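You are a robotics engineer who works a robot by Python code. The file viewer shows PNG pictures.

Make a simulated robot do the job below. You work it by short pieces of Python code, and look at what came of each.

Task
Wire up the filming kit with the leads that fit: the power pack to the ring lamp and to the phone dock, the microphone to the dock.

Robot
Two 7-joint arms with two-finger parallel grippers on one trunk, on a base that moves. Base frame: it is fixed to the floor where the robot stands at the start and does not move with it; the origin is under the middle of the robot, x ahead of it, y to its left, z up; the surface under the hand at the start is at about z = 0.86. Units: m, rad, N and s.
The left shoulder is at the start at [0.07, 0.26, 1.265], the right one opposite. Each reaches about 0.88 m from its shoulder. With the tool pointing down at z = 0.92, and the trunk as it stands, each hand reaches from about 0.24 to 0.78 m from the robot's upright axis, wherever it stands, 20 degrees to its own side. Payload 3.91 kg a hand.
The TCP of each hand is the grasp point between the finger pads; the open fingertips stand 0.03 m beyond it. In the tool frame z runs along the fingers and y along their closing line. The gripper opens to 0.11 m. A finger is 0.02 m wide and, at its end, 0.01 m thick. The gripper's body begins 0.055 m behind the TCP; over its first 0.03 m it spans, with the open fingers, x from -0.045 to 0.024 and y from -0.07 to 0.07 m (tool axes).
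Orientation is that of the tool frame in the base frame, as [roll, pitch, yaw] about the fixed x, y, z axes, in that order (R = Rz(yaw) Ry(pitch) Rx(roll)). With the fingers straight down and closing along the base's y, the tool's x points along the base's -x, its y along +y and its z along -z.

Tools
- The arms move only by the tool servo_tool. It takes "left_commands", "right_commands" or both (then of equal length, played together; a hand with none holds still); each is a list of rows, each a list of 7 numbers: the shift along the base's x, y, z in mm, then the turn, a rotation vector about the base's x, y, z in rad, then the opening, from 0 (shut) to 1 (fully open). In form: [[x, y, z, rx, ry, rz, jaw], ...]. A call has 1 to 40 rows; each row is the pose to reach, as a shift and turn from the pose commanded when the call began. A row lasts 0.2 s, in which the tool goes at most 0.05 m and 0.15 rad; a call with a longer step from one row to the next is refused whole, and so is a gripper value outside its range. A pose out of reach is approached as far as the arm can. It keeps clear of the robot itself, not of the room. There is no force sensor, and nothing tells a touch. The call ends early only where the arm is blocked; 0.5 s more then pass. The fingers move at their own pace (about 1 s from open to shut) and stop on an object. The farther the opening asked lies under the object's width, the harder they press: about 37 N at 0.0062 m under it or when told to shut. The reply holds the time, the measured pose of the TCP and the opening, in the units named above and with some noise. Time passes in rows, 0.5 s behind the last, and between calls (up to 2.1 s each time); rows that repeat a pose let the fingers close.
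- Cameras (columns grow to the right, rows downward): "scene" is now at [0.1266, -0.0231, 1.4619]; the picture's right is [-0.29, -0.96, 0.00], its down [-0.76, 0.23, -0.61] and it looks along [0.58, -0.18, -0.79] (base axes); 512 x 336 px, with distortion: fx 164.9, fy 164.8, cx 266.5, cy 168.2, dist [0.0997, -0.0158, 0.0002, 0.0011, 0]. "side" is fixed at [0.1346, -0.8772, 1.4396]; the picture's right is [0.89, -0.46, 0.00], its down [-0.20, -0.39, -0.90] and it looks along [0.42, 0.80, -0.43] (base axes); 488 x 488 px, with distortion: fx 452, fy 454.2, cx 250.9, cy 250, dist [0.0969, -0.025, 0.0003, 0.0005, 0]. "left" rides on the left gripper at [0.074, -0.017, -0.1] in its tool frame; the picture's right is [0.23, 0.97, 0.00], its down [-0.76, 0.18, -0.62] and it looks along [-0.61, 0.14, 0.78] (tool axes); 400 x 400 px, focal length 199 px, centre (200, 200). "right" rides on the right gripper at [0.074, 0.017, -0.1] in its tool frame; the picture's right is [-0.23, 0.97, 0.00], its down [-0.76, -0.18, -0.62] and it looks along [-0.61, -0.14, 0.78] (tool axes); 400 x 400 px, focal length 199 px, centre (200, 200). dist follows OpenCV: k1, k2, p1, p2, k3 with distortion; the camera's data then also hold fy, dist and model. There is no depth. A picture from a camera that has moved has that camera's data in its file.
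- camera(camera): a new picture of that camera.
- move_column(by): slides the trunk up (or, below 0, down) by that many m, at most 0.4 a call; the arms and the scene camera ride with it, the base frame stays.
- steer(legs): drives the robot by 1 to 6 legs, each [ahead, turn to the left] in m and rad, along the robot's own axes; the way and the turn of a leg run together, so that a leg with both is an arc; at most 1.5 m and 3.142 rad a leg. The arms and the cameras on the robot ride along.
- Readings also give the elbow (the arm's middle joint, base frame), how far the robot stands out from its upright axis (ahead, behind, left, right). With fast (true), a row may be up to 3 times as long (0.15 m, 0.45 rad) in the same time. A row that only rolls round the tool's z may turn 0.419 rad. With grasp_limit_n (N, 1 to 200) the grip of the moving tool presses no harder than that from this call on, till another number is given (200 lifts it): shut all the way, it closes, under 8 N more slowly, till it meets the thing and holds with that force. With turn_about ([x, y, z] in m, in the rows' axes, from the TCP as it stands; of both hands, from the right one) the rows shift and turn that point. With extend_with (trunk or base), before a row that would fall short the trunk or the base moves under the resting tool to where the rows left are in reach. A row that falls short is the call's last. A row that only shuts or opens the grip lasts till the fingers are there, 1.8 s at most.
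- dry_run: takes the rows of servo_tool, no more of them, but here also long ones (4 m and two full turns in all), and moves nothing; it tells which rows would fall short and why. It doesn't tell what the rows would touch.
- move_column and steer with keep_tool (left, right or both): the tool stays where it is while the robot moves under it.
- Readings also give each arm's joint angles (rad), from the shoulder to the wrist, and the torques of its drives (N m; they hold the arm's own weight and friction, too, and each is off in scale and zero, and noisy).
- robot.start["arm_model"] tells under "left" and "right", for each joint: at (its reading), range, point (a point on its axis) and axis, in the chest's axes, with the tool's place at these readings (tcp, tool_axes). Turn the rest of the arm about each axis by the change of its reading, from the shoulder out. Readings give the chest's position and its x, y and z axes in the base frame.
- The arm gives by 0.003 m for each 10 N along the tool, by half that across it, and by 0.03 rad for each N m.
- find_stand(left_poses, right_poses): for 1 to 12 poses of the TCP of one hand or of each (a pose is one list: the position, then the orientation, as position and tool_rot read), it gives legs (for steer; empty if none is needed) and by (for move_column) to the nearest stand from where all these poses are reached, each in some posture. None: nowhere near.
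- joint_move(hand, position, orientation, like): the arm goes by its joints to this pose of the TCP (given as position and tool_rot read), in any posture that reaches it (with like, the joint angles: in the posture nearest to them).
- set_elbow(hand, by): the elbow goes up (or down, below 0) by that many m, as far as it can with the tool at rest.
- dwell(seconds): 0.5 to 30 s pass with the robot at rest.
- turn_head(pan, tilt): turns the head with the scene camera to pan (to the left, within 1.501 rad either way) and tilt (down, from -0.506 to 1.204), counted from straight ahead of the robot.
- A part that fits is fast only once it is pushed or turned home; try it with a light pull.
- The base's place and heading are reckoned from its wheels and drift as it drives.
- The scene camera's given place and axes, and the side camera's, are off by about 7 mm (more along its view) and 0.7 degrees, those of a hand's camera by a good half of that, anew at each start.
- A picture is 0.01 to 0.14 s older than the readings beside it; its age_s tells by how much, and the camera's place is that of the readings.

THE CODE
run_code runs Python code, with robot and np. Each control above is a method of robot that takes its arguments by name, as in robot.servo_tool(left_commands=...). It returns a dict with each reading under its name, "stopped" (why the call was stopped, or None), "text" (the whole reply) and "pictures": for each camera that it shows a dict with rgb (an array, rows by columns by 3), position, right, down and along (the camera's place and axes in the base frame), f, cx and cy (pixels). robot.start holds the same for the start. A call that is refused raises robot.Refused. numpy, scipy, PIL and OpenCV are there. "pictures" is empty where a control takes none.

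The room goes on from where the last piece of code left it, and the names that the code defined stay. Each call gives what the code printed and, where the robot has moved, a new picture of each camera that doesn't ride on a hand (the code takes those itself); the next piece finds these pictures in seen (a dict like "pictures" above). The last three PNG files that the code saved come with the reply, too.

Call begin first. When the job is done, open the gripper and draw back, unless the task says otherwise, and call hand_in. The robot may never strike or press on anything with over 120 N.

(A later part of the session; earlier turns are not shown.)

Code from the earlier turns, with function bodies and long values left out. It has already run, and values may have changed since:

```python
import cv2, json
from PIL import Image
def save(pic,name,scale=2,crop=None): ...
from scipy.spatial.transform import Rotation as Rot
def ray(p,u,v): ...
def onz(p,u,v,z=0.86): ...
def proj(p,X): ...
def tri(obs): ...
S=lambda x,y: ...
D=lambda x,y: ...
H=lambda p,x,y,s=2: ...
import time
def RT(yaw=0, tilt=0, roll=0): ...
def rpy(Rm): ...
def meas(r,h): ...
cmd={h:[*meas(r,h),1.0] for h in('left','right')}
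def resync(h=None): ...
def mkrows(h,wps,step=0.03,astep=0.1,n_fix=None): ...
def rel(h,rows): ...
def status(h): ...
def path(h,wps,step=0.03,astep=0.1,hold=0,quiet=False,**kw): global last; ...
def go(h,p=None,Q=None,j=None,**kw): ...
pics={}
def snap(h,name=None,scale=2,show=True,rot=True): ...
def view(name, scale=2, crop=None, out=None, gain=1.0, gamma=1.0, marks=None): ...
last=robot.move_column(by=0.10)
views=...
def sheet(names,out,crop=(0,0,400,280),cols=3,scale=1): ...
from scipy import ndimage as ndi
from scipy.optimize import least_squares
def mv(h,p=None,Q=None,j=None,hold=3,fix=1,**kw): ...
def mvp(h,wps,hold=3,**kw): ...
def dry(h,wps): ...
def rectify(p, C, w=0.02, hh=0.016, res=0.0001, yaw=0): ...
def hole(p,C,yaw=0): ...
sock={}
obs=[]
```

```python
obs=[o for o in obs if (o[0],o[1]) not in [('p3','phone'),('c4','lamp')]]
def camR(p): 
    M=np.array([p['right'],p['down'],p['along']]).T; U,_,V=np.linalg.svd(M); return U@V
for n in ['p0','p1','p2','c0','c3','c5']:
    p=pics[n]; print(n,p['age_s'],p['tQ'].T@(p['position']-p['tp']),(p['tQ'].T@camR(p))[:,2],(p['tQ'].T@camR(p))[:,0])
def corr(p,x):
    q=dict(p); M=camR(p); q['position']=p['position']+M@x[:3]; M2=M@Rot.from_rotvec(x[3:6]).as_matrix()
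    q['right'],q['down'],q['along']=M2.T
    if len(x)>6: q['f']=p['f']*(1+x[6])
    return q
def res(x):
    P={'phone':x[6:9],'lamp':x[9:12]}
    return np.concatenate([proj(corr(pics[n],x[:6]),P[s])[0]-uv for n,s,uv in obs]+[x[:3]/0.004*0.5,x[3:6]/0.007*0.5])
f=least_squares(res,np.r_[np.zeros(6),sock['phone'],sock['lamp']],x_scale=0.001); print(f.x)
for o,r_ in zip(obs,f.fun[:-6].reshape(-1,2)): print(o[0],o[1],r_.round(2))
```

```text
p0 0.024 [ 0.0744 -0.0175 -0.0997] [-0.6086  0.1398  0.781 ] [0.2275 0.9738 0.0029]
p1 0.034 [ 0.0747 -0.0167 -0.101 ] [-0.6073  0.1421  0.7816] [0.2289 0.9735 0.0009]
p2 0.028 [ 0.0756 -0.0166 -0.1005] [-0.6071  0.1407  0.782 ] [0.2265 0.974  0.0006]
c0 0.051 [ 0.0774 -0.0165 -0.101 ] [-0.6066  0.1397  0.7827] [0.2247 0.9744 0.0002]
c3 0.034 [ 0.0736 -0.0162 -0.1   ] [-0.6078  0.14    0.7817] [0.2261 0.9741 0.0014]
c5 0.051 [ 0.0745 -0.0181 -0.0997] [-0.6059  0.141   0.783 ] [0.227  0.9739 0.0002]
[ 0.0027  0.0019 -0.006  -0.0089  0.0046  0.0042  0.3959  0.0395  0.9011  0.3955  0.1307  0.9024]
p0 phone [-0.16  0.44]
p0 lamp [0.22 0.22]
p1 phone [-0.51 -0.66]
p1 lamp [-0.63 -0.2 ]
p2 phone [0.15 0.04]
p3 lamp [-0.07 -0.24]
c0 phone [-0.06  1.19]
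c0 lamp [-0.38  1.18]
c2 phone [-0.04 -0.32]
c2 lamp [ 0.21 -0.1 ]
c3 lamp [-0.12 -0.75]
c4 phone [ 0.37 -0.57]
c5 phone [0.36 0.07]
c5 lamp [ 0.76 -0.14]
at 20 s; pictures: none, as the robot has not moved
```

```python
mv('left',[0.325,0.085,0.925],RT(0,10),fix=0)
for i in range(6):
    p=snap('left'); hh=hole(p,sock['lamp'])
    print(last['time_s'],last['left_position'],last['left_tool_rot'],last['chest position'],last['chest axes'][2],'| cam',p['position'],p['age_s'],hh['uv'].round(2),hh['X'])
    last=robot.dwell(seconds=0.5)
```

```text
left p=[0.3267 0.0863 0.9257] err_mm=[1.7 1.3 0.7] rot_err=[0.003 0.003 0.003] gap=0.1099 q=[1.466, -0.052, -2.269, 2.155, -1.127, -0.595, -2.541] elbow=[0.4429, 0.2157, 1.3045]
20.9 [0.3267, 0.0863, 0.9257] [3.139, 0.172, -3.139] [0.0005, -0.0006, 1.3636] [0.0002, -0.0001, 1.0] | cam [0.2369 0.0689 1.0103] 0.046 [224.13 229.12] [0.3944 0.1258 0.8999]
21.4 [0.3266, 0.0864, 0.9259] [3.139, 0.172, -3.139] [0.0004, -0.0005, 1.3636] [0.0002, -0.0001, 1.0] | cam [0.2369 0.0689 1.0105] 0.053 [224.11 228.98] [0.3944 0.1258 0.8999]
21.9 [0.3267, 0.0864, 0.9259] [3.139, 0.172, -3.139] [0.0004, -0.0006, 1.3636] [0.0001, -0.0001, 1.0] | cam [0.237  0.0689 1.0106] 0.028 [224.12 228.92] [0.3944 0.1258 0.9   ]
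22.4 [0.3267, 0.0863, 0.9259] [3.139, 0.172, -3.139] [0.0004, -0.0006, 1.3636] [0.0001, -0.0001, 1.0] | cam [0.237  0.0689 1.0106] 0.036 [224.15 228.93] [0.3944 0.1258 0.9   ]
22.9 [0.3267, 0.0863, 0.9259] [3.139, 0.172, -3.139] [0.0004, -0.0006, 1.3636] [0.0002, -0.0001, 1.0] | cam [0.237  0.0689 1.0106] 0.044 [224.16 228.96] [0.3944 0.1258 0.9   ]
23.5 [0.3267, 0.0863, 0.9259] [3.139, 0.172, -3.139] [0.0004, -0.0006, 1.3636] [0.0002, -0.0001, 1.0] | cam [0.237  0.0689 1.0106] 0.052 [224.15 228.95] [0.3944 0.1258 0.9   ]
at 24 s; pictures: scene, side
```

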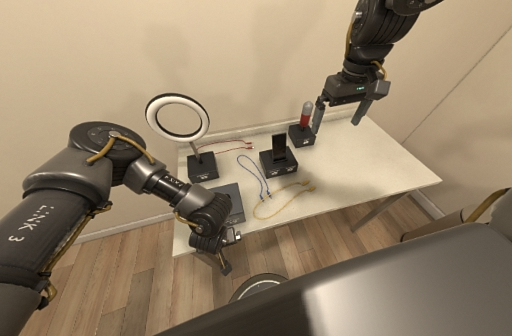

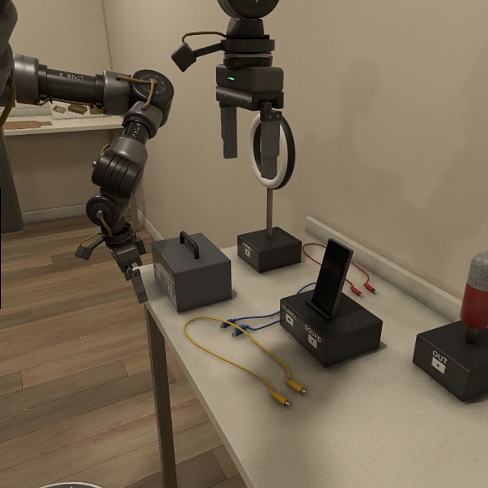

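```python
P0=cmd['left'][0].copy()
for d in [(0,0,0.01),(0,0,-0.005),(0,0.01,0),(0,-0.01,0),(-0.01,0,0),(0.01,0,0),(0,0,0.04),(-0.03,0.03,0.03)]:
    go('left',P0+d,quiet=True,hold=1); go('left',P0,quiet=True,hold=3)
    p=snap('left'); hh=hole(p,sock['lamp']); h2=hole(p,sock['phone'])
    print(d,last['left_position'],last['left_tool_rot'],'| cam',p['position'],p['tQ'].T@(p['position']-p['tp']),hh['uv'].round(2),h2['uv'].round(2),hh['X'][1:],last['left_joint angles'])
```

```text
(0, 0, 0.01) [0.3271, 0.0852, 0.9248] [3.139, 0.172, -3.139] | cam [0.2357 0.0682 1.0107] [ 0.0754 -0.0165 -0.1003] [224.39 229.97] [133.4  215.07] [0.1258 0.8999] [1.471, -0.058, -2.279, 2.152, -1.114, -0.593, -2.543]
(0, 0, -0.005) [0.3252, 0.085, 0.9229] [3.139, 0.172, -3.139] | cam [0.2356 0.0668 1.0098] [ 0.0735 -0.0177 -0.101 ] [225.03 230.67] [134.4  215.91] [0.1252 0.8995] [1.47, -0.061, -2.278, 2.152, -1.117, -0.593, -2.538]
(0, 0.01, 0) [0.3271, 0.0843, 0.9223] [3.139, 0.172, -3.139] | cam [0.2347 0.0667 1.01  ] [ 0.0761 -0.0171 -0.1023] [224.5  231.13] [133.89 216.4 ] [0.1248 0.8999] [1.468, -0.061, -2.278, 2.152, -1.119, -0.597, -2.538]
(0, -0.01, 0) [0.3255, 0.0856, 0.9243] [3.139, 0.172, -3.139] | cam [0.2363 0.0666 1.0096] [ 0.0733 -0.0185 -0.0994] [225.   230.07] [134.47 215.27] [0.1247 0.8992] [1.468, -0.058, -2.274, 2.154, -1.121, -0.593, -2.539]
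(-0.01, 0, 0) [0.3264, 0.0849, 0.9241] [3.139, 0.172, -3.139] | cam [0.2362 0.0669 1.01  ] [ 0.0742 -0.0175 -0.1001] [224.65 229.74] [134.2  214.95] [0.1247 0.8992] [1.468, -0.056, -2.272, 2.154, -1.124, -0.593, -2.539]
(0.01, 0, 0) [0.3259, 0.0863, 0.9235] [3.138, 0.171, -3.139] | cam [0.2353 0.0676 1.0098] [ 0.0746 -0.0181 -0.1005] [224.05 230.52] [133.66 215.78] [0.125  0.8993] [1.464, -0.058, -2.272, 2.155, -1.127, -0.597, -2.536]
(0, 0, 0.04) [0.3254, 0.0845, 0.9233] [3.138, 0.171, -3.141] | cam [0.2346 0.0668 1.0081] [ 0.0751 -0.0173 -0.0991] [224.76 231.9 ] [134.57 217.35] [0.1251 0.8986] [1.473, -0.065, -2.274, 2.161, -1.124, -0.593, -2.525]
(-0.03, 0.03, 0.03) [0.3247, 0.0841, 0.9235] [3.138, 0.171, -3.14] | cam [0.2343 0.0653 1.0083] [ 0.0747 -0.0183 -0.099 ] [225.65 231.02] [135.15 216.28] [0.1247 0.897 ] [1.466, -0.056, -2.262, 2.155, -1.136, -0.59, -2.534]
at 37 s; pictures: scene, side
```

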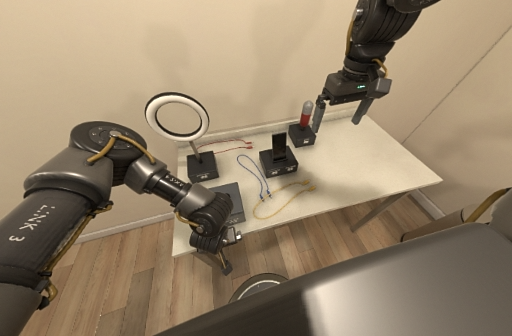

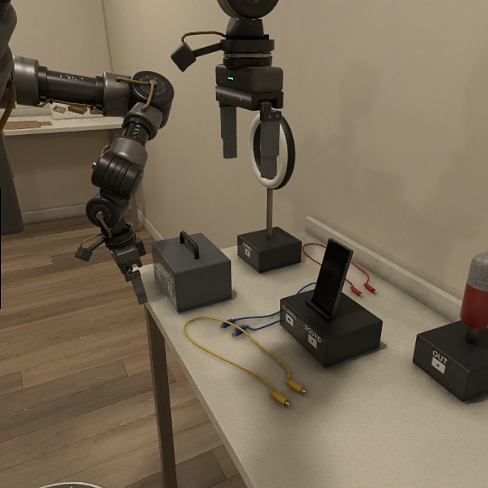

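```python
def mv(h,p=None,Q=None,j=None,hold=3,**kw):
    tp=cmd[h][0].copy() if p is None else np.array(p,float); tQ=cmd[h][1].copy() if Q is None else Q
    a,b=meas(last,h)
    if np.linalg.norm(a-cmd[h][0])>0.005 or np.linalg.norm(Rot.from_matrix(b@cmd[h][1].T).as_rotvec())>0.015: resync(h)
    go(h,tp,tQ,j,hold=hold,**kw)
if dry('right',[([0.40,-0.58,1.15],RT(-20,0))]): mv('right',[0.40,-0.58,1.15],RT(-20,0))
w=[([0.325,0.05,1.06],RT(0,5)),([0.42,-0.125,1.06],RT(0,5)),([0.47,-0.125,0.93],RT(0,10))]
if dry('left',w):
    path('left',w,hold=3); snap('left','b0')
```

```text
dry: every row is in reach
right p=[ 0.3988 -0.5775  1.1516] err_mm=[-1.2  2.5  1.6] rot_err=[ 0.001 -0.001 -0.006] gap=0.1102 q=[-0.459, 2.028, 0.155, 1.824, -1.134, 0.311, 2.388] elbow=[0.1717, -0.5993, 1.4999]
dry: left hand would fall short: row 10 (row 10: joint 2, 7 at its end (1 is at the shoulder); short by 0.024 m and 0.017 rad; another posture of the arm reaches the last pose; with extend_with the robot looks for a place from which the rows are in reach)
at 41 s; pictures: scene, side
```

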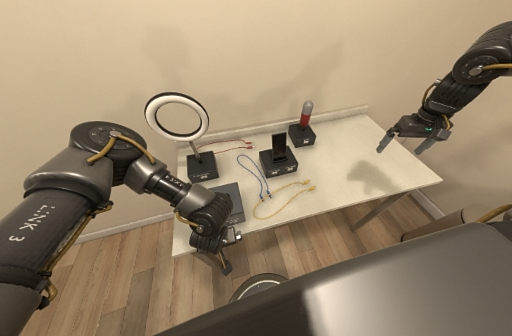

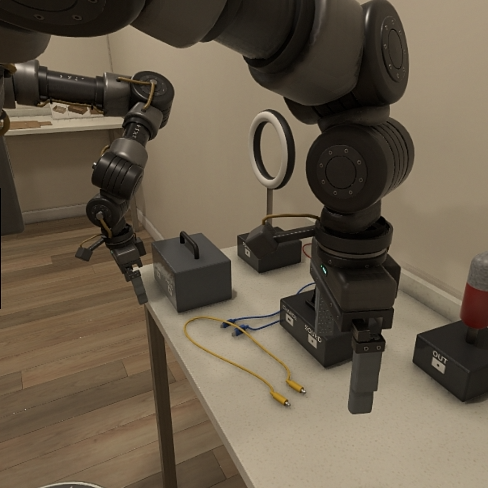

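```python
AM=robot.start['arm_model']
def fk(h,q,chest=None,full=False):
    m=AM[h]; Rm=np.eye(3); t=np.zeros(3); pts=[];axs=[]
    for i in range(7):
        a=np.array(m['axis'][i]);a/=np.linalg.norm(a);p=np.array(m['point'][i])
        pts.append(Rm@p+t);axs.append(Rm@a)
        Ri=Rot.from_rotvec(a*(q[i]-m['at'][i])).as_matrix()
        t=t+Rm@(p-Ri@p); Rm=Rm@Ri
    c=np.array(last['chest position'] if chest is None else chest)
    C=np.array(last['chest axes']).T if chest is None else np.eye(3)
    P=C@(Rm@np.array(m['tcp'])+t)+c; Q=C@Rm@np.array(m['tool_axes']).T
    if full: return P,Q,np.array(pts)@C.T+c,np.array(axs)@C.T
    return P,Q
def ik(h,P,Q,q0,chest=None,it=100):
    rg=np.array(AM[h]['range']); q=np.array(q0,float)
    for _ in range(it):
        p,Rm,pts,axs=fk(h,q,chest,True)
        e=np.r_[P-p,0.3*Rot.from_matrix(Q@Rm.T).as_rotvec()]
        if np.linalg.norm(e)<2e-4: return q,True
        J=np.r_[np.cross(axs,p-pts).T,0.3*axs.T]
        dq=J.T@np.linalg.solve(J@J.T+1e-3*np.eye(6),e); dq*=min(1,0.4/np.abs(dq).max())
        q=np.clip(q+dq,rg[:,0],rg[:,1])
    return q,False
rng=np.random.default_rng(0)
def sols(h,P,Q,chest=None,n=30,top=3,show=True):
    rg=np.array(AM[h]['range']); out=[]
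    for i in range(n):
        q,ok=ik(h,np.array(P,float),Q,rng.uniform(rg[:,0],rg[:,1]),chest,60)
        if ok: out.append((np.minimum(q-rg[:,0],rg[:,1]-q).min(),q,fk(h,q,chest,True)[2][3]))
    out.sort(key=lambda o:-o[0])
    if show:
        print(h,P,len(out))
        for o in out[:top]: print('   margin %.2f'%o[0],o[1].round(2),'elbow',o[2].round(2))
    return out
print(fk('left',last['left_joint angles']),last['left_position'])
print(fk('right',last['right_joint angles']),last['right_position'])
t0=time.time()
sols('left',[0.47,-0.125,0.93],RT(0,10));
sols('left',[0.55,-0.2,0.92],RT(0,0));
sols('left',[0.55,-0.285,0.92],RT(0,0));
sols('left',[0.49,-0.125,0.885],RT(180,0));
sols('left',[0.47,-0.35,0.885],RT(-105,0));
print(time.time()-t0)
```

```text
(array([0.327 , 0.0838, 0.9227]), array([[-0.9855, -0.0025,  0.1696],
       [-0.0018,  1.    ,  0.0042],
       [-0.1696,  0.0038, -0.9855]])) [0.325, 0.0837, 0.9235]
(array([ 0.3994, -0.5779,  1.1522]), array([[-0.9384,  0.3456, -0.0005],
       [ 0.3456,  0.9384,  0.0018],
       [ 0.0011,  0.0015, -1.    ]])) [0.3988, -0.5775, 1.1516]
left [0.47, -0.125, 0.93] 3
   margin 0.06 [ 0.46 -0.34 -0.79  1.31 -0.13 -1.75  0.97] elbow [0.25 0.11 1.06]
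   margin 0.04 [ 1.15 -0.34 -1.55  1.   -1.43 -0.59  2.86] elbow [0.39 0.11 1.22]
   margin 0.00 [ 1.29 -0.36 -1.82  1.07 -1.29 -0.34  3.  ] elbow [0.4  0.1  1.26]
left [0.55, -0.2, 0.92] 0
left [0.55, -0.285, 0.92] 0
left [0.49, -0.125, 0.885] 0
left [0.47, -0.35, 0.885] 0
10.41608476638794
at 41 s; pictures: none, as the robot has not moved
```

```python
w=[([0.33,0.15,1.06],RT(0,0)),([0.40,0.28,1.12],RT(0,0))]
if dry('left',w): path('left',w,hold=1)
w=[([0.45,-0.40,1.05],RT(0,5)),([0.50,-0.36,0.915],RT(0,20))]
if dry('right',w):
    path('right',w,hold=3); snap('right','y0',3)
```

```text
dry: left hand would fall short: row 7, 8 (row 7: joint 7 at its end (1 is at the shoulder); short by 0.006 m and 0.0 rad; the last pose is in reach with the trunk moved by -0.2 m; with extend_with the robot looks for a place from which the rows are in reach)
dry: right hand would fall short: row 7, 8 (row 7: joint 1, 2 at its end (1 is at the shoulder); short by 0.026 m and 0.035 rad; another posture of the arm reaches the last pose; with extend_with the robot looks for a place from which the rows are in reach)
at 41 s; pictures: scene, side
```

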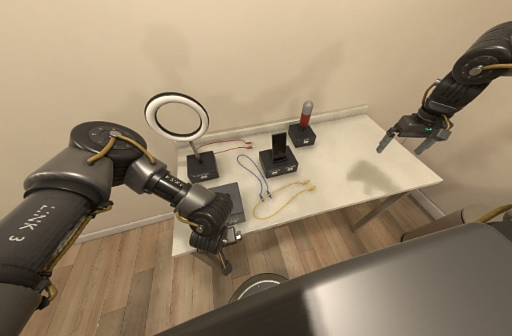

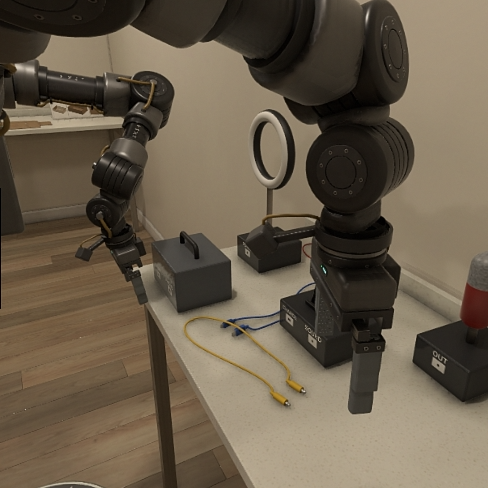

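```python
for cz in (1.364,1.20):
    print('=== chest',cz)
    ch=[0,0,cz]
    sols('right',[0.55,-0.285,0.92],RT(0,0),ch,n=20);
    sols('right',[0.71,-0.446,0.92],RT(0,0),ch,n=20);
    sols('right',[0.47,-0.35,0.885],RT(-105,0),ch,n=20);
    sols('right',[0.49,-0.125,0.885],RT(180,0),ch,n=20);
    sols('right',[0.36,0.036,0.92],RT(0,0),ch,n=20);
    sols('right',[0.84,-0.13,0.885],RT(-100,0),ch,n=20);
    sols('left',[0.62,0.13,0.92],RT(0,0),ch,n=20);
    sols('left',[0.36,0.13,0.92],RT(0,0),ch,n=20);
```

```text
=== chest 1.364
right [0.55, -0.285, 0.92] 4
   margin 0.27 [ 1.32  0.56 -1.77  1.37 -1.2  -0.14  2.38] elbow [ 0.39 -0.44  1.27]
   margin 0.00 [ 1.09  0.55 -1.29  1.29 -1.47 -0.39  2.23] elbow [ 0.37 -0.43  1.22]
   margin 0.00 [ 1.09  0.55 -1.29  1.29 -1.47 -0.39  2.23] elbow [ 0.37 -0.43  1.22]
right [0.71, -0.446, 0.92] 0
right [0.47, -0.35, 0.885] 4
   margin 0.07 [ 0.27 -0.08  0.5   1.68 -0.57 -1.94  1.91] elbow [ 0.2  -0.24  1.01]
   margin 0.05 [ 1.58  0.61 -2.52  1.68 -0.63 -0.08 -1.86] elbow [ 0.39 -0.46  1.34]
   margin 0.00 [ 1.6   0.59 -2.57  1.68 -0.59 -0.07 -1.84] elbow [ 0.39 -0.46  1.35]
right [0.49, -0.125, 0.885] 7
   margin 0.00 [ 0.37  0.03 -0.65  1.54  0.78 -1.92  3.  ] elbow [ 0.23 -0.25  1.02]
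   margin 0.00 [ 0.3  -0.04 -0.43  1.59  0.3  -1.89 -3.  ] elbow [ 0.21 -0.23  1.01]
   margin 0.00 [ 1.04  0.28 -1.41  1.39 -1.47 -0.5  -0.53] elbow [ 0.39 -0.34  1.18]
right [0.36, 0.036, 0.92] 2
   margin 0.07 [ 1.23 -0.12 -1.83  1.65 -1.38 -0.35 -2.94] elbow [ 0.42 -0.18  1.23]
   margin 0.00 [ 1.67 -0.4  -2.46  1.75 -0.64 -0.05 -2.63] elbow [ 0.41 -0.09  1.37]
right [0.84, -0.13, 0.885] 0
left [0.62, 0.13, 0.92] 7
   margin 0.27 [ 0.76 -0.13  0.04  0.89 -1.02 -1.71  1.07] elbow [0.35 0.21 1.11]
   margin 0.25 [ 0.65 -0.14 -0.11  1.09 -0.26 -1.76  0.43] elbow [0.32 0.2  1.08]
   margin 0.21 [ 0.75 -0.19 -0.38  0.88  1.03 -1.71 -0.62] elbow [0.34 0.18 1.11]
left [0.36, 0.13, 0.92] 3
   margin 0.11 [ 1.6   0.09 -2.44  2.06 -0.76 -0.34 -2.9 ] elbow [0.45 0.27 1.35]
   margin 0.07 [ 1.63  0.05 -2.5   2.06 -0.69 -0.33 -2.88] elbow [0.45 0.26 1.36]
   margin 0.00 [ 1.67 -0.   -2.57  2.07 -0.61 -0.32 -2.86] elbow [0.45 0.24 1.37]
=== chest 1.2
right [0.55, -0.285, 0.92] 3
   margin 0.01 [ 1.95 -0.39  2.34  1.7   0.92  0.27 -2.83] elbow [ 0.41 -0.14  1.31]
   margin 0.00 [ 2.04  0.41 -2.57  1.72 -0.73  0.32  2.8 ] elbow [ 0.4  -0.4   1.34]
   margin 0.00 [ 1.62  0.63 -1.7   1.61 -1.47  0.03  2.55] elbow [ 0.39 -0.46  1.21]
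right [0.71, -0.446, 0.92] 2
   margin 0.32 [ 1.23  0.32  0.18  0.41 -0.65 -1.69  0.28] elbow [ 0.42 -0.39  1.11]
   margin 0.31 [ 1.27  0.34  0.15  0.34 -0.7  -1.64  0.34] elbow [ 0.42 -0.39  1.12]
right [0.47, -0.35, 0.885] 8
   margin 0.12 [ 1.62  0.88 -1.84  1.93 -1.35 -0.05 -1.84] elbow [ 0.33 -0.53  1.21]
   margin 0.11 [ 1.97 -0.22  2.45  1.98  0.71  0.09 -1.35] elbow [ 0.42 -0.2   1.32]
   margin 0.04 [ 2.    0.69 -2.52  1.97 -0.84  0.07 -1.74] elbow [ 0.36 -0.49  1.3 ]
right [0.49, -0.125, 0.885] 3
   margin 0.25 [ 1.68  0.29 -1.94  1.81 -1.22  0.03 -0.07] elbow [ 0.44 -0.34  1.23]
   margin 0.00 [ 1.52  0.32 -1.67  1.77 -1.47 -0.07 -0.12] elbow [ 0.44 -0.35  1.18]
   margin 0.00 [ 1.52  0.32 -1.67  1.77 -1.47 -0.07 -0.12] elbow [ 0.44 -0.35  1.18]
right [0.36, 0.036, 0.92] 4
   margin 0.14 [ 1.7  -0.14 -1.76  1.95 -1.33  0.04 -2.63] elbow [ 0.44 -0.18  1.24]
   margin 0.11 [ 2.08 -0.29 -2.19  2.   -0.69  0.17 -2.51] elbow [ 0.39 -0.13  1.36]
   margin 0.10 [ 1.67 -0.13 -1.74  1.95 -1.37  0.03 -2.64] elbow [ 0.44 -0.18  1.23]
right [0.84, -0.13, 0.885] 0
left [0.62, 0.13, 0.92] 3
   margin 0.18 [ 1.71  0.14 -1.96  1.16 -1.28  0.27  2.6 ] elbow [0.45 0.29 1.24]
   margin 0.00 [ 1.6   0.16 -1.71  1.08 -1.47  0.09  2.49] elbow [0.45 0.29 1.21]
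   margin 0.00 [ 1.6   0.16 -1.71  1.08 -1.47  0.09  2.49] elbow [0.45 0.29 1.21]
left [0.36, 0.13, 0.92] 1
   margin 0.00 [ 1.62  0.32 -1.69  2.35 -1.47 -0.04 -2.68] elbow [0.44 0.35 1.21]
at 41 s; pictures: none, as the robot has not moved
```

```python
def fkb(h,q):
    m=AM[h]; n=len(q); Rm=np.tile(np.eye(3),(n,1,1)); t=np.zeros((n,3)); pts=[];axs=[]
    for i in range(7):
        a=np.array(m['axis'][i]);a/=np.linalg.norm(a);p=np.array(m['point'][i])
        pts.append(Rm@p+t);axs.append(Rm@a)
        K=np.array([[0,-a[2],a[1]],[a[2],0,-a[0]],[-a[1],a[0],0]]); th=(q[:,i]-m['at'][i])[:,None,None]
        Ri=np.eye(3)+np.sin(th)*K+(1-np.cos(th))*(K@K)
        t=t+np.einsum('nij,nj->ni',Rm,p-Ri@p); Rm=Rm@Ri
    return Rm@np.array(m['tcp'])+t,Rm@np.array(m['tool_axes']).T,np.stack(pts,1),np.stack(axs,1)
def ikb(h,P,Q,base=(0,0,0),cz=1.364,n=60,seed=None,it=70):
    Rz=Rot.from_euler('z',base[2]).as_matrix(); c=np.array([base[0],base[1],cz])
    P=Rz.T@(np.array(P)-c); Q=Rz.T@Q
    rg=np.array(AM[h]['range']); lo,hi=rg.T
    q=rng.uniform(lo,hi,(n,7)) if seed is None else np.clip(np.array(seed)+rng.normal(0,0.3,(n,7)),lo,hi)
    for k in range(it):
        p,Rm,pts,axs=fkb(h,q)
        e=np.c_[P-p,0.3*Rot.from_matrix(Q@Rm.transpose(0,2,1)).as_rotvec()]
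        J=np.concatenate([np.cross(axs,p[:,None]-pts),0.3*axs],2).transpose(0,2,1)
        Jp=J.transpose(0,2,1)@np.linalg.inv(J@J.transpose(0,2,1)+(1e-3 if k<it-15 else 1e-5)*np.eye(6))
        dq=np.einsum('nij,nj->ni',Jp,e)
        if k<it-8:
            g=0.15*(np.exp(-(q-lo)/0.2)-np.exp(-(hi-q)/0.2)); dq+=g-np.einsum('nij,nj->ni',Jp@J,g)
        dq*=np.minimum(1,0.4/np.abs(dq).max(1))[:,None]; q=np.clip(q+dq,lo,hi)
    ok=np.linalg.norm(e,axis=1)<1e-3; mg=np.minimum(q-lo,hi-q).min(1)
    out=[]
    for i in np.argsort(-mg):
        if ok[i] and all(np.abs(q[i]-o[1]).max()>0.6 for o in out): out.append((mg[i],q[i],Rz@pts[i,3]+c))
    return out
def show(h,P,Q,top=3,**kw):
    o=ikb(h,P,Q,**kw); print(h,P,'' if o else 'NONE')
    for m,q,e in o[:top]: print('    %.2f'%m,q.round(2),e.round(2))
    return o
t0=time.time()
seedR=[1.5,0.4,-1.9,1.6,-1.1,0,0]
for cz in (1.42,1.34,1.26):
  for tl in (0,15):
    print('=== chest',cz,'tilt',tl)
    for P,yw in [([0.55,-0.285,0.92],0),([0.55,-0.2,0.92],0),([0.47,-0.35,0.885],-105),([0.49,-0.125,0.885],180),([0.35,0.036,0.92],0),([0.71,-0.446,0.92],0)]:
        o=[x for x in ikb('right',P,RT(yw,tl),cz=cz) if x[2][2]>1.15]
        print('  ',P,yw,[(round(m,2),q.round(1).tolist()) for m,q,e in o[:2]])
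print(time.time()-t0)
```

```text
=== chest 1.42 tilt 0
   [0.55, -0.285, 0.92] 0 [(np.float64(0.49), [1.3, 0.5, -2.0, 1.3, -1.0, -0.1, 2.4]), (np.float64(0.06), [1.4, -0.3, 2.2, 1.3, 0.9, 0.0, -2.6])]
   [0.55, -0.2, 0.92] 0 [(np.float64(0.47), [1.3, 0.3, -2.0, 1.2, -1.0, -0.1, 2.5])]
   [0.47, -0.35, 0.885] -105 [(np.float64(0.57), [1.2, 0.7, -2.0, 1.5, -0.9, -0.2, -2.1]), (np.float64(0.14), [1.3, -0.3, 2.2, 1.5, 0.8, -0.2, -1.0])]
   [0.49, -0.125, 0.885] 180 [(np.float64(0.5), [1.2, 0.2, -2.1, 1.3, -1.0, -0.2, -0.4])]
   [0.35, 0.036, 0.92] 0 [(np.float64(0.12), [1.3, -0.2, -2.2, 1.6, -1.0, -0.2, -2.9])]
   [0.71, -0.446, 0.92] 0 []
=== chest 1.42 tilt 15
   [0.55, -0.285, 0.92] 0 [(np.float64(0.59), [1.2, 0.6, -1.8, 1.5, -0.9, -0.5, 2.3]), (np.float64(0.34), [0.9, 0.6, -1.2, 1.4, -1.1, -0.7, 2.1])]
   [0.55, -0.2, 0.92] 0 [(np.float64(0.5), [1.2, 0.4, -1.8, 1.5, -0.9, -0.5, 2.5])]
   [0.47, -0.35, 0.885] -105 [(np.float64(0.38), [1.3, 0.5, -2.1, 1.4, -1.1, -0.3, -1.9]), (np.float64(0.03), [1.3, -0.4, 2.3, 1.5, 0.5, 0.0, -0.9])]
   [0.49, -0.125, 0.885] 180 [(np.float64(0.41), [1.3, 0.1, -2.1, 1.0, -1.1, 0.2, -0.5])]
   [0.35, 0.036, 0.92] 0 [(np.float64(0.14), [1.2, -0.3, -2.2, 1.7, -1.2, -0.6, -2.7])]
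   [0.71, -0.446, 0.92] 0 []
=== chest 1.34 tilt 0
   [0.55, -0.285, 0.92] 0 [(np.float64(0.41), [1.5, 0.5, -2.0, 1.5, -1.1, -0.0, 2.5]), (np.float64(0.02), [1.6, -0.4, 2.3, 1.5, 0.9, 0.1, -2.7])]
   [0.55, -0.2, 0.92] 0 [(np.float64(0.35), [1.5, 0.4, -2.0, 1.4, -1.1, -0.0, 2.6])]
   [0.47, -0.35, 0.885] -105 [(np.float64(0.48), [1.4, 0.8, -2.1, 1.7, -1.0, -0.2, -2.0]), (np.float64(0.12), [1.5, -0.3, 2.3, 1.7, 0.8, -0.1, -1.1])]
   [0.49, -0.125, 0.885] 180 [(np.float64(0.44), [1.4, 0.2, -2.1, 1.6, -1.0, -0.1, -0.2])]
   [0.35, 0.036, 0.92] 0 [(np.float64(0.18), [1.5, -0.2, -2.1, 1.8, -1.1, -0.2, -2.7])]
   [0.71, -0.446, 0.92] 0 []
=== chest 1.34 tilt 15
   [0.55, -0.285, 0.92] 0 [(np.float64(0.44), [1.4, 0.7, -1.8, 1.7, -1.0, -0.4, 2.5])]
   [0.55, -0.2, 0.92] 0 [(np.float64(0.33), [1.3, 0.5, -1.8, 1.6, -1.1, -0.5, 2.7])]
   [0.47, -0.35, 0.885] -105 [(np.float64(0.3), [1.5, 0.6, -2.2, 1.6, -1.2, -0.2, -1.8]), (np.float64(0.01), [1.6, -0.4, 2.4, 1.7, 0.5, 0.0, -1.0])]
   [0.49, -0.125, 0.885] 180 [(np.float64(0.4), [1.4, 0.1, -2.1, 1.3, -1.1, 0.3, -0.4])]
   [0.35, 0.036, 0.92] 0 [(np.float64(0.09), [1.5, -0.3, -2.1, 1.9, -1.2, -0.5, -2.5])]
   [0.71, -0.446, 0.92] 0 [(np.float64(0.43), [1.4, 0.4, -2.1, 0.5, -0.8, 0.4, 1.9]), (np.float64(0.41), [1.0, 0.4, -0.1, 0.4, -0.8, -1.0, 0.6])]
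=== chest 1.26 tilt 0
   [0.55, -0.285, 0.92] 0 [(np.float64(0.35), [1.7, 0.6, -2.1, 1.6, -1.1, 0.1, 2.6]), (np.float64(0.0), [1.8, -0.4, 2.3, 1.6, 0.9, 0.2, -2.8])]
   [0.55, -0.2, 0.92] 0 [(np.float64(0.25), [1.7, 0.4, -2.0, 1.6, -1.2, 0.1, 2.8])]
   [0.47, -0.35, 0.885] -105 [(np.float64(0.39), [1.6, 0.8, -2.1, 1.9, -1.1, -0.1, -1.9]), (np.float64(0.12), [1.8, -0.3, 2.3, 1.9, 0.9, -0.0, -1.3])]
   [0.49, -0.125, 0.885] 180 [(np.float64(0.44), [1.6, 0.2, -2.1, 1.7, -1.0, -0.0, -0.1])]
   [0.35, 0.036, 0.92] 0 [(np.float64(0.19), [1.7, -0.2, -2.0, 1.9, -1.1, -0.0, -2.6])]
   [0.71, -0.446, 0.92] 0 []
=== chest 1.26 tilt 15
   [0.55, -0.285, 0.92] 0 [(np.float64(0.34), [1.6, 0.7, -1.9, 1.8, -1.1, -0.3, 2.7])]
   [0.55, -0.2, 0.92] 0 [(np.float64(0.15), [1.6, 0.5, -1.9, 1.8, -1.2, -0.3, 2.9])]
   [0.47, -0.35, 0.885] -105 [(np.float64(0.26), [1.7, 0.6, -2.3, 1.8, -1.2, -0.1, -1.7])]
   [0.49, -0.125, 0.885] 180 [(np.float64(0.4), [1.6, 0.2, -2.2, 1.5, -1.1, 0.4, -0.2])]
   [0.35, 0.036, 0.92] 0 [(np.float64(0.06), [1.7, -0.3, -2.0, 2.0, -1.2, -0.3, -2.4])]
   [0.71, -0.446, 0.92] 0 [(np.float64(0.51), [1.6, 0.5, -2.1, 0.7, -1.0, 0.3, 1.9]), (np.float64(0.4), [1.5, 0.1, 2.0, 0.6, 1.1, 0.2, -2.4])]
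8.22974419593811
at 41 s; pictures: none, as the robot has not moved
```

```python
w=[([0.33,0.10,1.06],RT(10,0)),([0.36,0.2,1.16],RT(40,0))]
if dry('left',w): path('left',w,hold=1)
ims=[]
for pan in (1.5,-1.5):
    last=robot.turn_head(pan=pan,tilt=0.8); ims.append(snap('scene')['rgb'])
last=robot.turn_head(pan=-0.1,tilt=0.9)
save(np.vstack(ims),'a.png',1.7)
snap('left','t1',show=False); snap('right','t2',show=False); sheet(['t1','t2'],'sh',cols=2,scale=1.5)
```

```text
dry: every row is in reach
left p=[0.3583 0.1996 1.1581] err_mm=[-1.7 -0.4 -1.9] rot_err=[-0.005  0.001 -0.003] gap=0.1099 q=[2.098, 0.496, -2.018, 2.485, -1.098, 0.145, -2.094] elbow=[0.3783, 0.4155, 1.5264]
at 51 s; pictures: scene, side, a.png, sh.png
```

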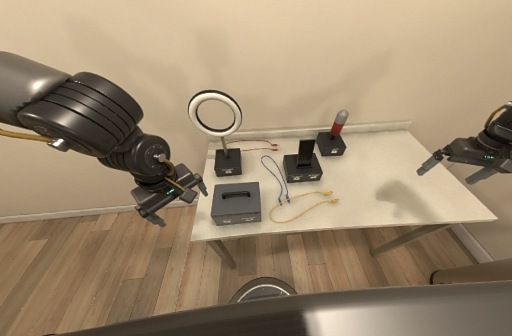

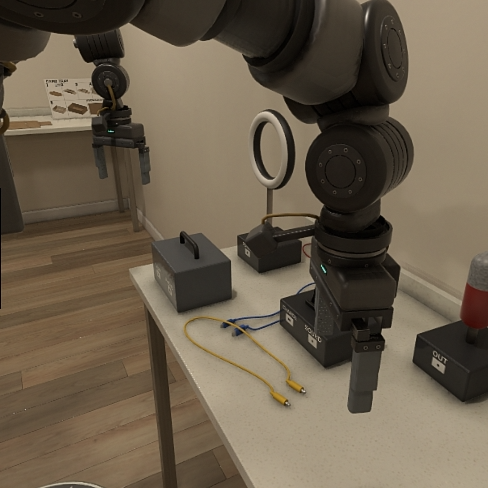

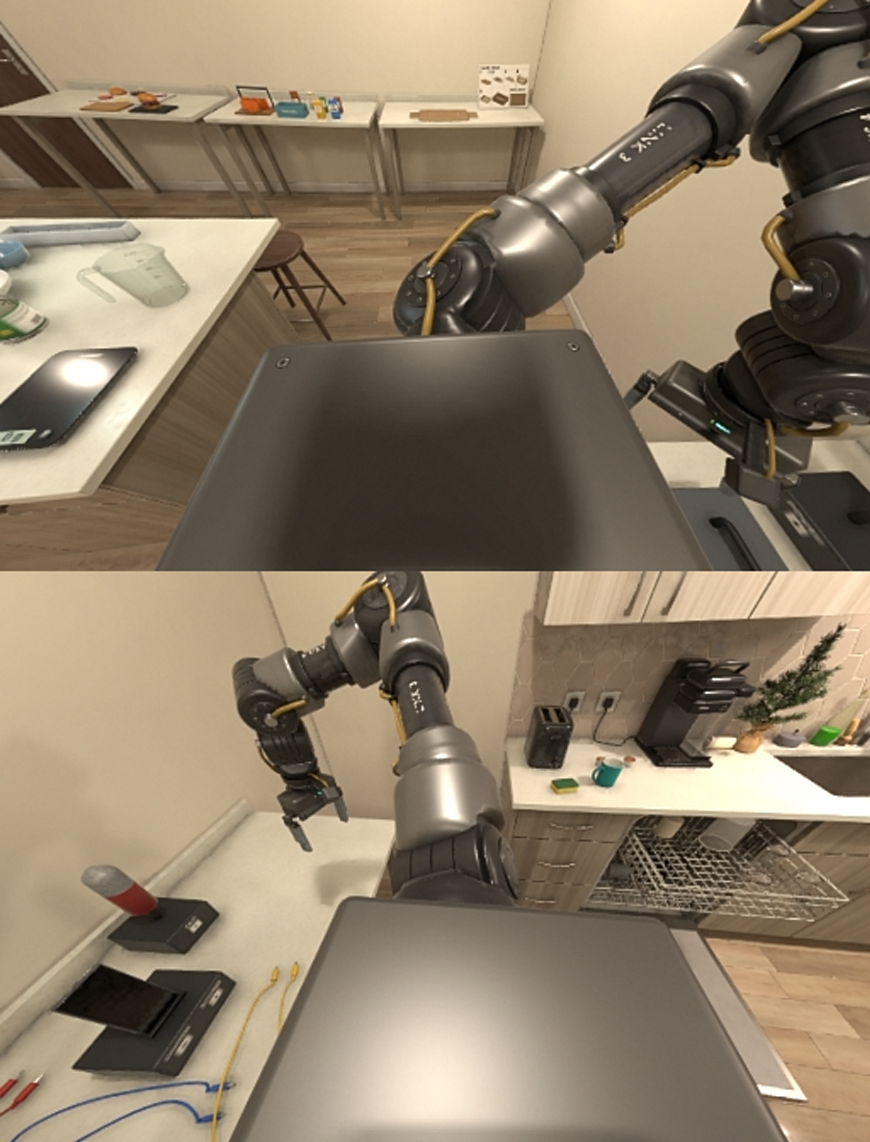

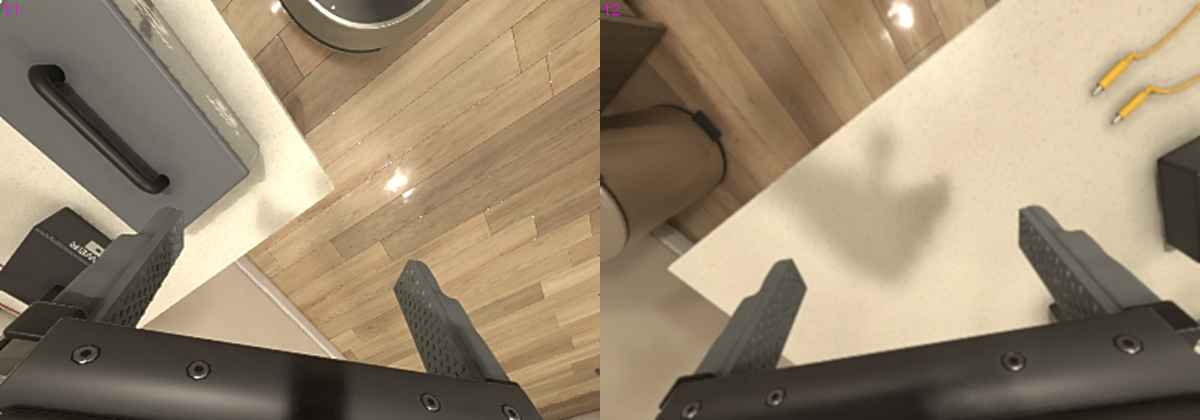

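```python
last=robot.turn_head(pan=1.5,tilt=0.8); a=snap('scene','hl',show=False)
last=robot.turn_head(pan=-1.5,tilt=0.8); b=snap('scene','hr',show=False)
last=robot.turn_head(pan=-0.1,tilt=0.9)
print(a['position'],b['position'])
print('island near corner',onz(a,95/1.7,493/1.7,0.9),'far',onz(a,277/1.7,219/1.7,0.9),'edge',onz(a,0,500/1.7,0.9))
for z in (0.1,0.2): print('dw door',onz(b,805/1.7,(1098-571)/1.7,z),onz(b,695/1.7,(930-571)/1.7,z))
print('counter',onz(b,512/1.7,(807-571)/1.7,0.9),onz(b,868/1.7,(818-571)/1.7,0.9))
print('bin',onz(pics['t2'],(720-600)/1.5,150/1.5,0.0), 'base front',onz(pics['t1'],385/1.5,52/1.5,0.1),onz(pics['t1'],385/1.5,52/1.5,0.2))
print(last['stands out'])
```

```text
[0.0565 0.0859 1.568 ] [ 0.0565 -0.0863  1.568 ]
island near corner [-0.5798  0.2601  0.9   ] far [-0.5923  1.1689  0.9   ] edge [-0.731   0.2672  0.9   ]
dw door [-1.2317 -0.3576  0.1   ] [-1.2158 -1.0416  0.1   ]
dw door [-1.144  -0.3391  0.2   ] [-1.1291 -0.9765  0.2   ]
counter [-0.1101 -1.0255  0.9   ] [-1.2652 -1.0146  0.9   ]
bin [ 0.1763 -1.2561  0.    ] base front [0.0948 0.2686 0.1   ] [0.1136 0.2575 0.2   ]
[0.451, 0.284, 0.492, 0.675]
at 58 s; pictures: scene, side
```

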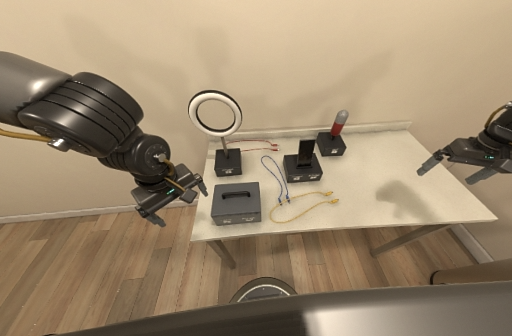

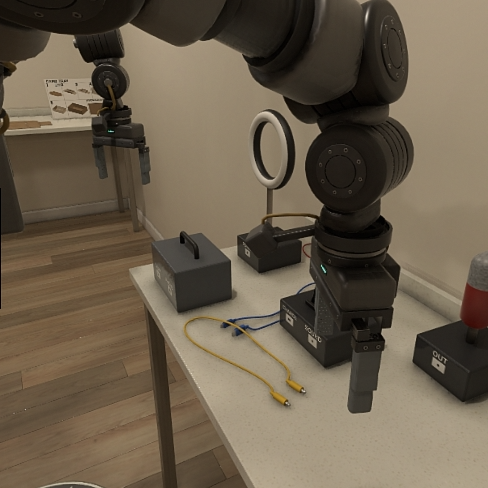

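```python
print('dw left edge',onz(b,628/1.7,(815-571)/1.7,0.87))
def RV(yaw=0,tilt=0,roll=0): return RT(yaw,tilt,roll)@np.diag([-1.,-1,1])
def tcp_for(tip,Q): return np.array(tip)-0.03*Q[:,2]
def summ(h,P,Q,**kw):
    o=ikb(h,P,Q,**kw)
    return [('%.2f'%m,q.round(1).tolist(),e.round(2).tolist()) for m,q,e in o[:2]]
tasks=[('ypick',[0.47,-0.35,0.852],-105,35),('packL',[0.35,0.126,0.895],0,35),('packP',[0.35,0.036,0.895],0,35),('lamp',[0.62,0.133,0.885],0,25),
('bpick',[0.49,-0.14,0.852],180,0),('charge',[0.55,-0.2,0.885],0,35),('sound',[0.55,-0.285,0.885],0,35),('rpick',[0.85,-0.13,0.852],-100,35),('mic',[0.72,-0.446,0.885],0,35)]
for base,cz in [((-0.08,-0.25,0),1.36),((0.1,-0.25,0),1.3)]:
    print('=====',base,cz)
    for n,tip,yw,tl in tasks:
        Q=RV(yw,tl); print(n,summ('left',tcp_for(tip,Q),Q,base=base,cz=cz))
    Q=RV(0,35); print('R mic',summ('right',tcp_for([0.72,-0.446,0.885],Q),Q,base=base,cz=cz))
```

```text
dw left edge [-0.5561 -1.0378  0.87  ]
===== (-0.08, -0.25, 0) 1.36
ypick [('0.28', [1.2, -0.1, -2.0, 0.7, -0.6, 0.5, -2.3], [0.34, -0.06, 1.22]), ('0.15', [0.9, -0.2, -0.2, 0.3, -1.1, -0.8, 2.6], [0.3, -0.09, 1.16])]
packL [('0.38', [-0.2, 0.7, -0.1, 2.1, -0.9, -1.0, -1.7], [-0.03, 0.26, 1.08]), ('0.36', [0.6, 1.2, -1.5, 2.1, -0.2, -0.9, -1.4], [0.09, 0.35, 1.23])]
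packP [('0.32', [-0.1, 0.6, -0.2, 2.2, -1.0, -1.2, -1.6], [0.0, 0.21, 1.04]), ('0.31', [0.3, 0.9, -0.9, 2.2, -0.7, -1.2, -1.3], [0.09, 0.3, 1.13])]
lamp [('0.75', [1.3, 0.6, -1.8, 1.0, -0.7, -0.2, -1.2], [0.3, 0.21, 1.26]), ('0.62', [0.7, 0.4, -0.1, 1.0, -0.8, -1.1, -2.4], [0.24, 0.14, 1.1])]
bpick [('0.36', [1.3, 0.1, -1.9, 1.0, -1.1, -0.0, 2.6], [0.35, 0.02, 1.25]), ('0.25', [0.5, -0.1, -0.3, 1.2, 0.1, -1.8, 0.2], [0.19, -0.05, 1.05])]
charge [('0.59', [0.9, 0.2, -1.3, 1.3, -0.8, -1.1, -1.1], [0.3, 0.05, 1.14]), ('0.55', [0.7, 0.2, -1.0, 1.4, -0.5, -1.3, -1.7], [0.24, 0.04, 1.08])]
sound [('0.38', [0.9, -0.0, -1.2, 1.1, -0.7, -1.2, -1.3], [0.29, -0.03, 1.12]), ('0.35', [0.7, -0.1, -1.0, 1.2, -0.1, -1.3, -2.0], [0.24, -0.04, 1.08])]
rpick []
mic []
R mic [('0.49', [1.0, 0.1, -0.7, 0.5, -0.4, -0.7, -2.2], [0.32, -0.53, 1.17]), ('0.40', [1.3, 0.1, -2.0, 0.4, -0.6, -0.1, -1.0], [0.35, -0.5, 1.23])]
===== (0.1, -0.25, 0) 1.3
ypick [('0.58', [1.1, 0.2, -1.7, 1.7, -0.9, -0.2, -2.1], [0.51, 0.05, 1.13]), ('0.02', [0.1, -0.4, -0.5, 1.7, 1.0, -2.0, 1.0], [0.24, -0.15, 0.96])]
packL []
packP []
lamp [('0.57', [1.3, 1.1, -1.7, 1.9, -0.9, -0.6, -0.9], [0.37, 0.32, 1.24]), ('0.24', [0.3, -0.1, 0.5, 2.0, 0.0, -1.8, 2.7], [0.29, -0.01, 0.94])]
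bpick [('0.06', [1.6, 0.1, -2.3, 2.0, -0.9, -0.2, -2.9], [0.55, 0.04, 1.29])]
charge [('0.23', [0.5, 0.3, -1.3, 2.1, 0.1, -1.8, -1.9], [0.37, 0.1, 0.99]), ('0.22', [0.3, 0.2, -0.8, 2.1, -0.6, -1.8, -1.7], [0.3, 0.04, 0.95])]
sound [('0.20', [0.6, 0.1, -1.4, 1.9, 0.0, -1.8, -1.8], [0.39, 0.02, 0.99]), ('0.18', [0.4, 0.0, -1.0, 1.9, -0.6, -1.8, -1.6], [0.35, -0.01, 0.96])]
rpick []
mic []
R mic [('0.59', [1.4, 0.5, -2.0, 1.7, -0.8, -0.7, -0.5], [0.51, -0.66, 1.24]), ('0.55', [0.4, 0.2, -0.2, 1.7, -0.9, -1.4, -2.0], [0.35, -0.56, 0.97])]
at 58 s; pictures: none, as the robot has not moved
```

```python
for P,Q in [([0.42,-0.3,1.2],RV(0,20)),([0.45,-0.2,1.25],RV(30,40)),([0.42,-0.15,1.3],RV(45,60)),([0.40,-0.2,1.15],RV(20,20))]:
    show('right',P,Q)
for P,Q in [([0.42,0.3,1.2],RV(0,20)),([0.45,0.2,1.25],RV(-30,40)),([0.40,0.2,1.15],RV(-20,20))]:
    show('left',P,Q)
```

```text
right [0.42, -0.3, 1.2] 
    0.02 [ 2.44 -0.37  2.43  2.5   0.79 -0.15 -0.28] [ 0.32 -0.14  1.62]
    0.01 [-0.72  2.42  0.75  2.51 -0.99 -0.13  0.02] [ 0.28 -0.49  1.57]
    0.00 [ 2.32  0.79 -2.21  2.51 -1.14 -0.11  0.04] [ 0.29 -0.51  1.54]
right [0.45, -0.2, 1.25] NONE
right [0.42, -0.15, 1.3] NONE
right [0.4, -0.2, 1.15] NONE
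left [0.42, 0.3, 1.2] 
    0.02 [ 2.44 -0.37  2.43  2.5   0.79 -0.15 -0.28] [0.32 0.14 1.62]
    0.01 [-0.73  2.42  0.75  2.51 -1.   -0.13  0.02] [0.28 0.49 1.57]
    0.00 [ 2.31  0.79 -2.21  2.51 -1.14 -0.11  0.04] [0.29 0.51 1.54]
left [0.45, 0.2, 1.25] NONE
left [0.4, 0.2, 1.15] NONE
at 58 s; pictures: none, as the robot has not moved
```

```python
w=[([0.43,-0.31,1.29],RT(0,0))]
assert dry('right',w); path('right',w,hold=1)
last=robot.move_column(by=0.04); resync(); print(last['stands out'])
last=robot.steer(legs=[[0,1.262],[-0.2625,0],[0,-1.257]]); resync(); print(last['text'])
```

```text
dry: every row is in reach
right p=[ 0.4294 -0.3094  1.2925] err_mm=[-0.6  0.6  2.5] rot_err=[-0.005  0.001 -0.006] gap=0.1102 q=[-0.586, 2.456, 0.845, 2.14, -1.173, 0.59, 2.873] elbow=[0.2556, -0.4833, 1.6074]
[0.481, 0.284, 0.492, 0.564]
time_s: 70.6
left_position: [0.275, -0.044, 1.1975]
left_tool_rot: [-3.139, -0.005, -2.415]
left_finger_gap: 0.1099
left_joint angles: [2.105, 0.494, -2.016, 2.485, -1.096, 0.154, -2.094]
left_joint torques: [15.91, -1.96, 5.54, -0.96, -0.11, -0.1, -0.02]
left_elbow: [0.2883, 0.1735, 1.5634]
right_position: [0.362, -0.5506, 1.3318]
right_tool_rot: [-3.137, -0.003, -3.117]
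right_finger_gap: 0.1102
right_joint angles: [-0.59, 2.454, 0.852, 2.135, -1.183, 0.593, 2.868]
right_joint torques: [16.1, 7.31, 5.13, -4.61, -0.32, 0.11, 0.25]
right_elbow: [0.1954, -0.7271, 1.6443]
trunk travel left (down, up): [-0.909, 0.031]
robot x, y, heading: [-0.0771, -0.2547, 0.031]
stands out: [0.48, 0.284, 0.491, 0.563]
chest position: [-0.0762, -0.254, 1.3984]
chest axes: [[0.9995, 0.0309, -0.0002], [-0.0309, 0.9995, 0.0005], [0.0002, -0.0005, 1.0]]
head pan, tilt: [-0.101, 0.899]
at 71 s; pictures: scene, side
```

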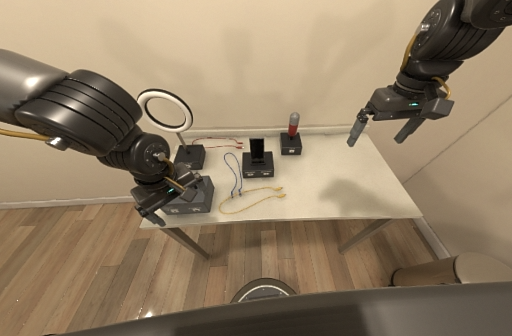

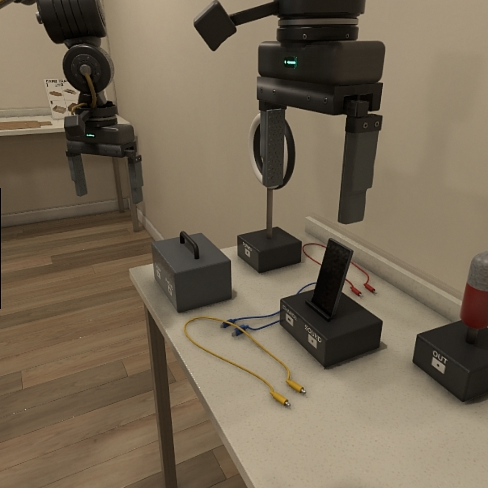

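```python
def B(): 
    x,y,th=last['robot x, y, heading']; return dict(base=(x,y,th),cz=last['chest position'][2])
w=[([0.36,-0.10,1.1],RT(110,0)),([0.40,-0.125,1.05],RV(0,10)),([0.45,-0.125,0.93],RV(0,30))]
if dry('left',w):
    path('left',w,hold=3); snap('left','b0',show=False); view('b0',3,(0,0,400,270))
```

```text
dry: every row is in reach
left p=[ 0.4497 -0.124   0.9303] err_mm=[-0.3  1.   0.3] rot_err=[-0.001 -0.002 -0.003] gap=0.1099 q=[1.379, 0.211, -2.173, 1.684, -0.841, -0.771, -0.208] elbow=[0.3479, 0.0725, 1.308]
at 77 s; pictures: scene, side, b0.png
```

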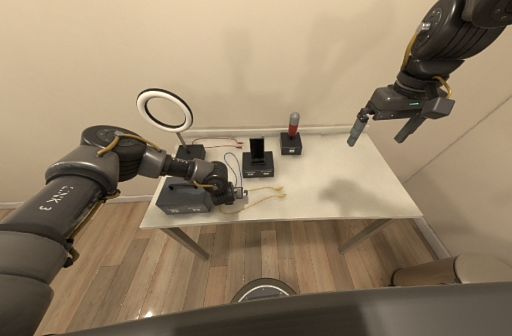

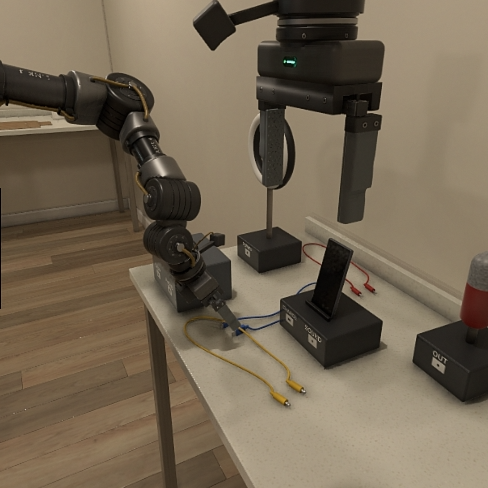

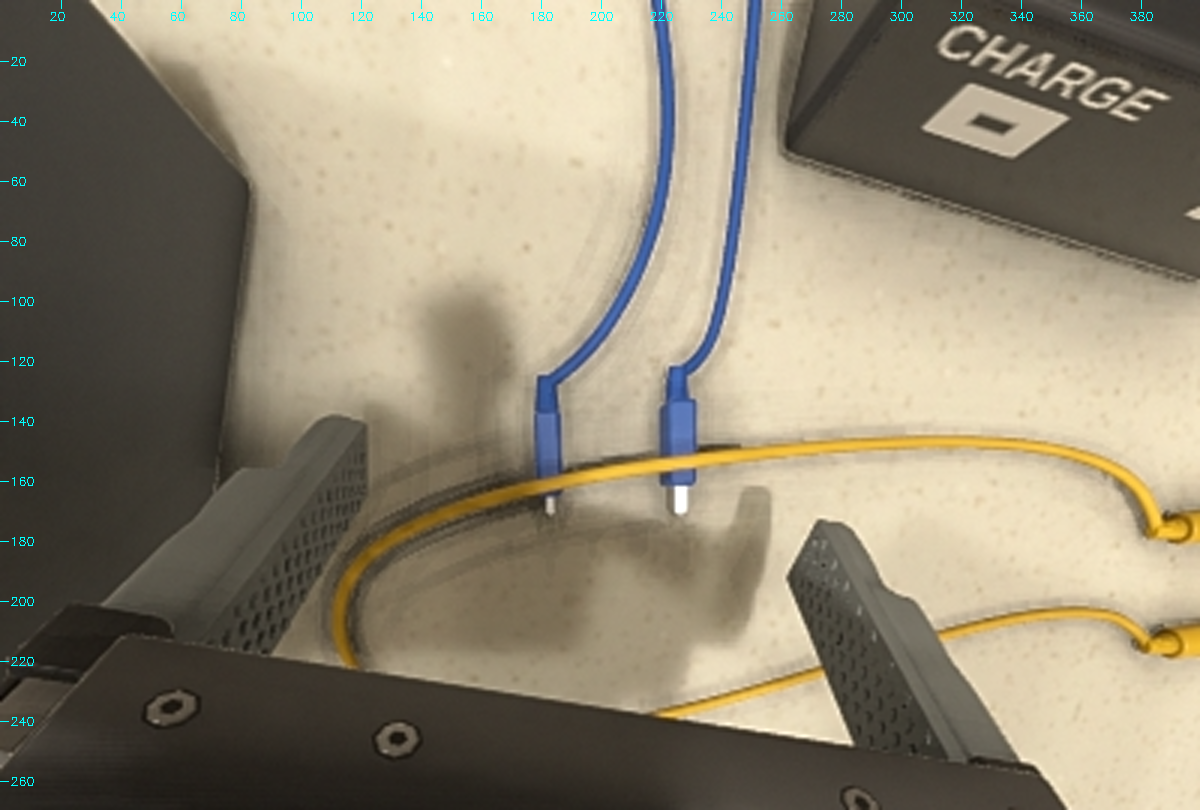

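```python
w=[([0.44,-0.14,1.0],RV(0,10)),([0.43,-0.15,1.0],RT(100,0)),([0.44,-0.15,0.97],RT(30,20)),([0.47,-0.135,0.905],RT(25,35))]
if dry('left',w):
    path('left',w,hold=3); snap('left','b1',show=False); view('b1',3,(0,0,400,270)); view('b1',10,(140,130,260,220),out='b1z')
```

```text
dry: every row is in reach
left p=[ 0.4687 -0.1348  0.9065] err_mm=[-1.3  0.2  1.5] rot_err=[-0.001 -0.002 -0.001] gap=0.1099 q=[1.37, -0.096, -2.358, 1.393, -1.052, -0.639, -2.667] elbow=[0.3511, -0.0395, 1.3004]
at 85 s; pictures: scene, side, b1.png, b1z.png
```

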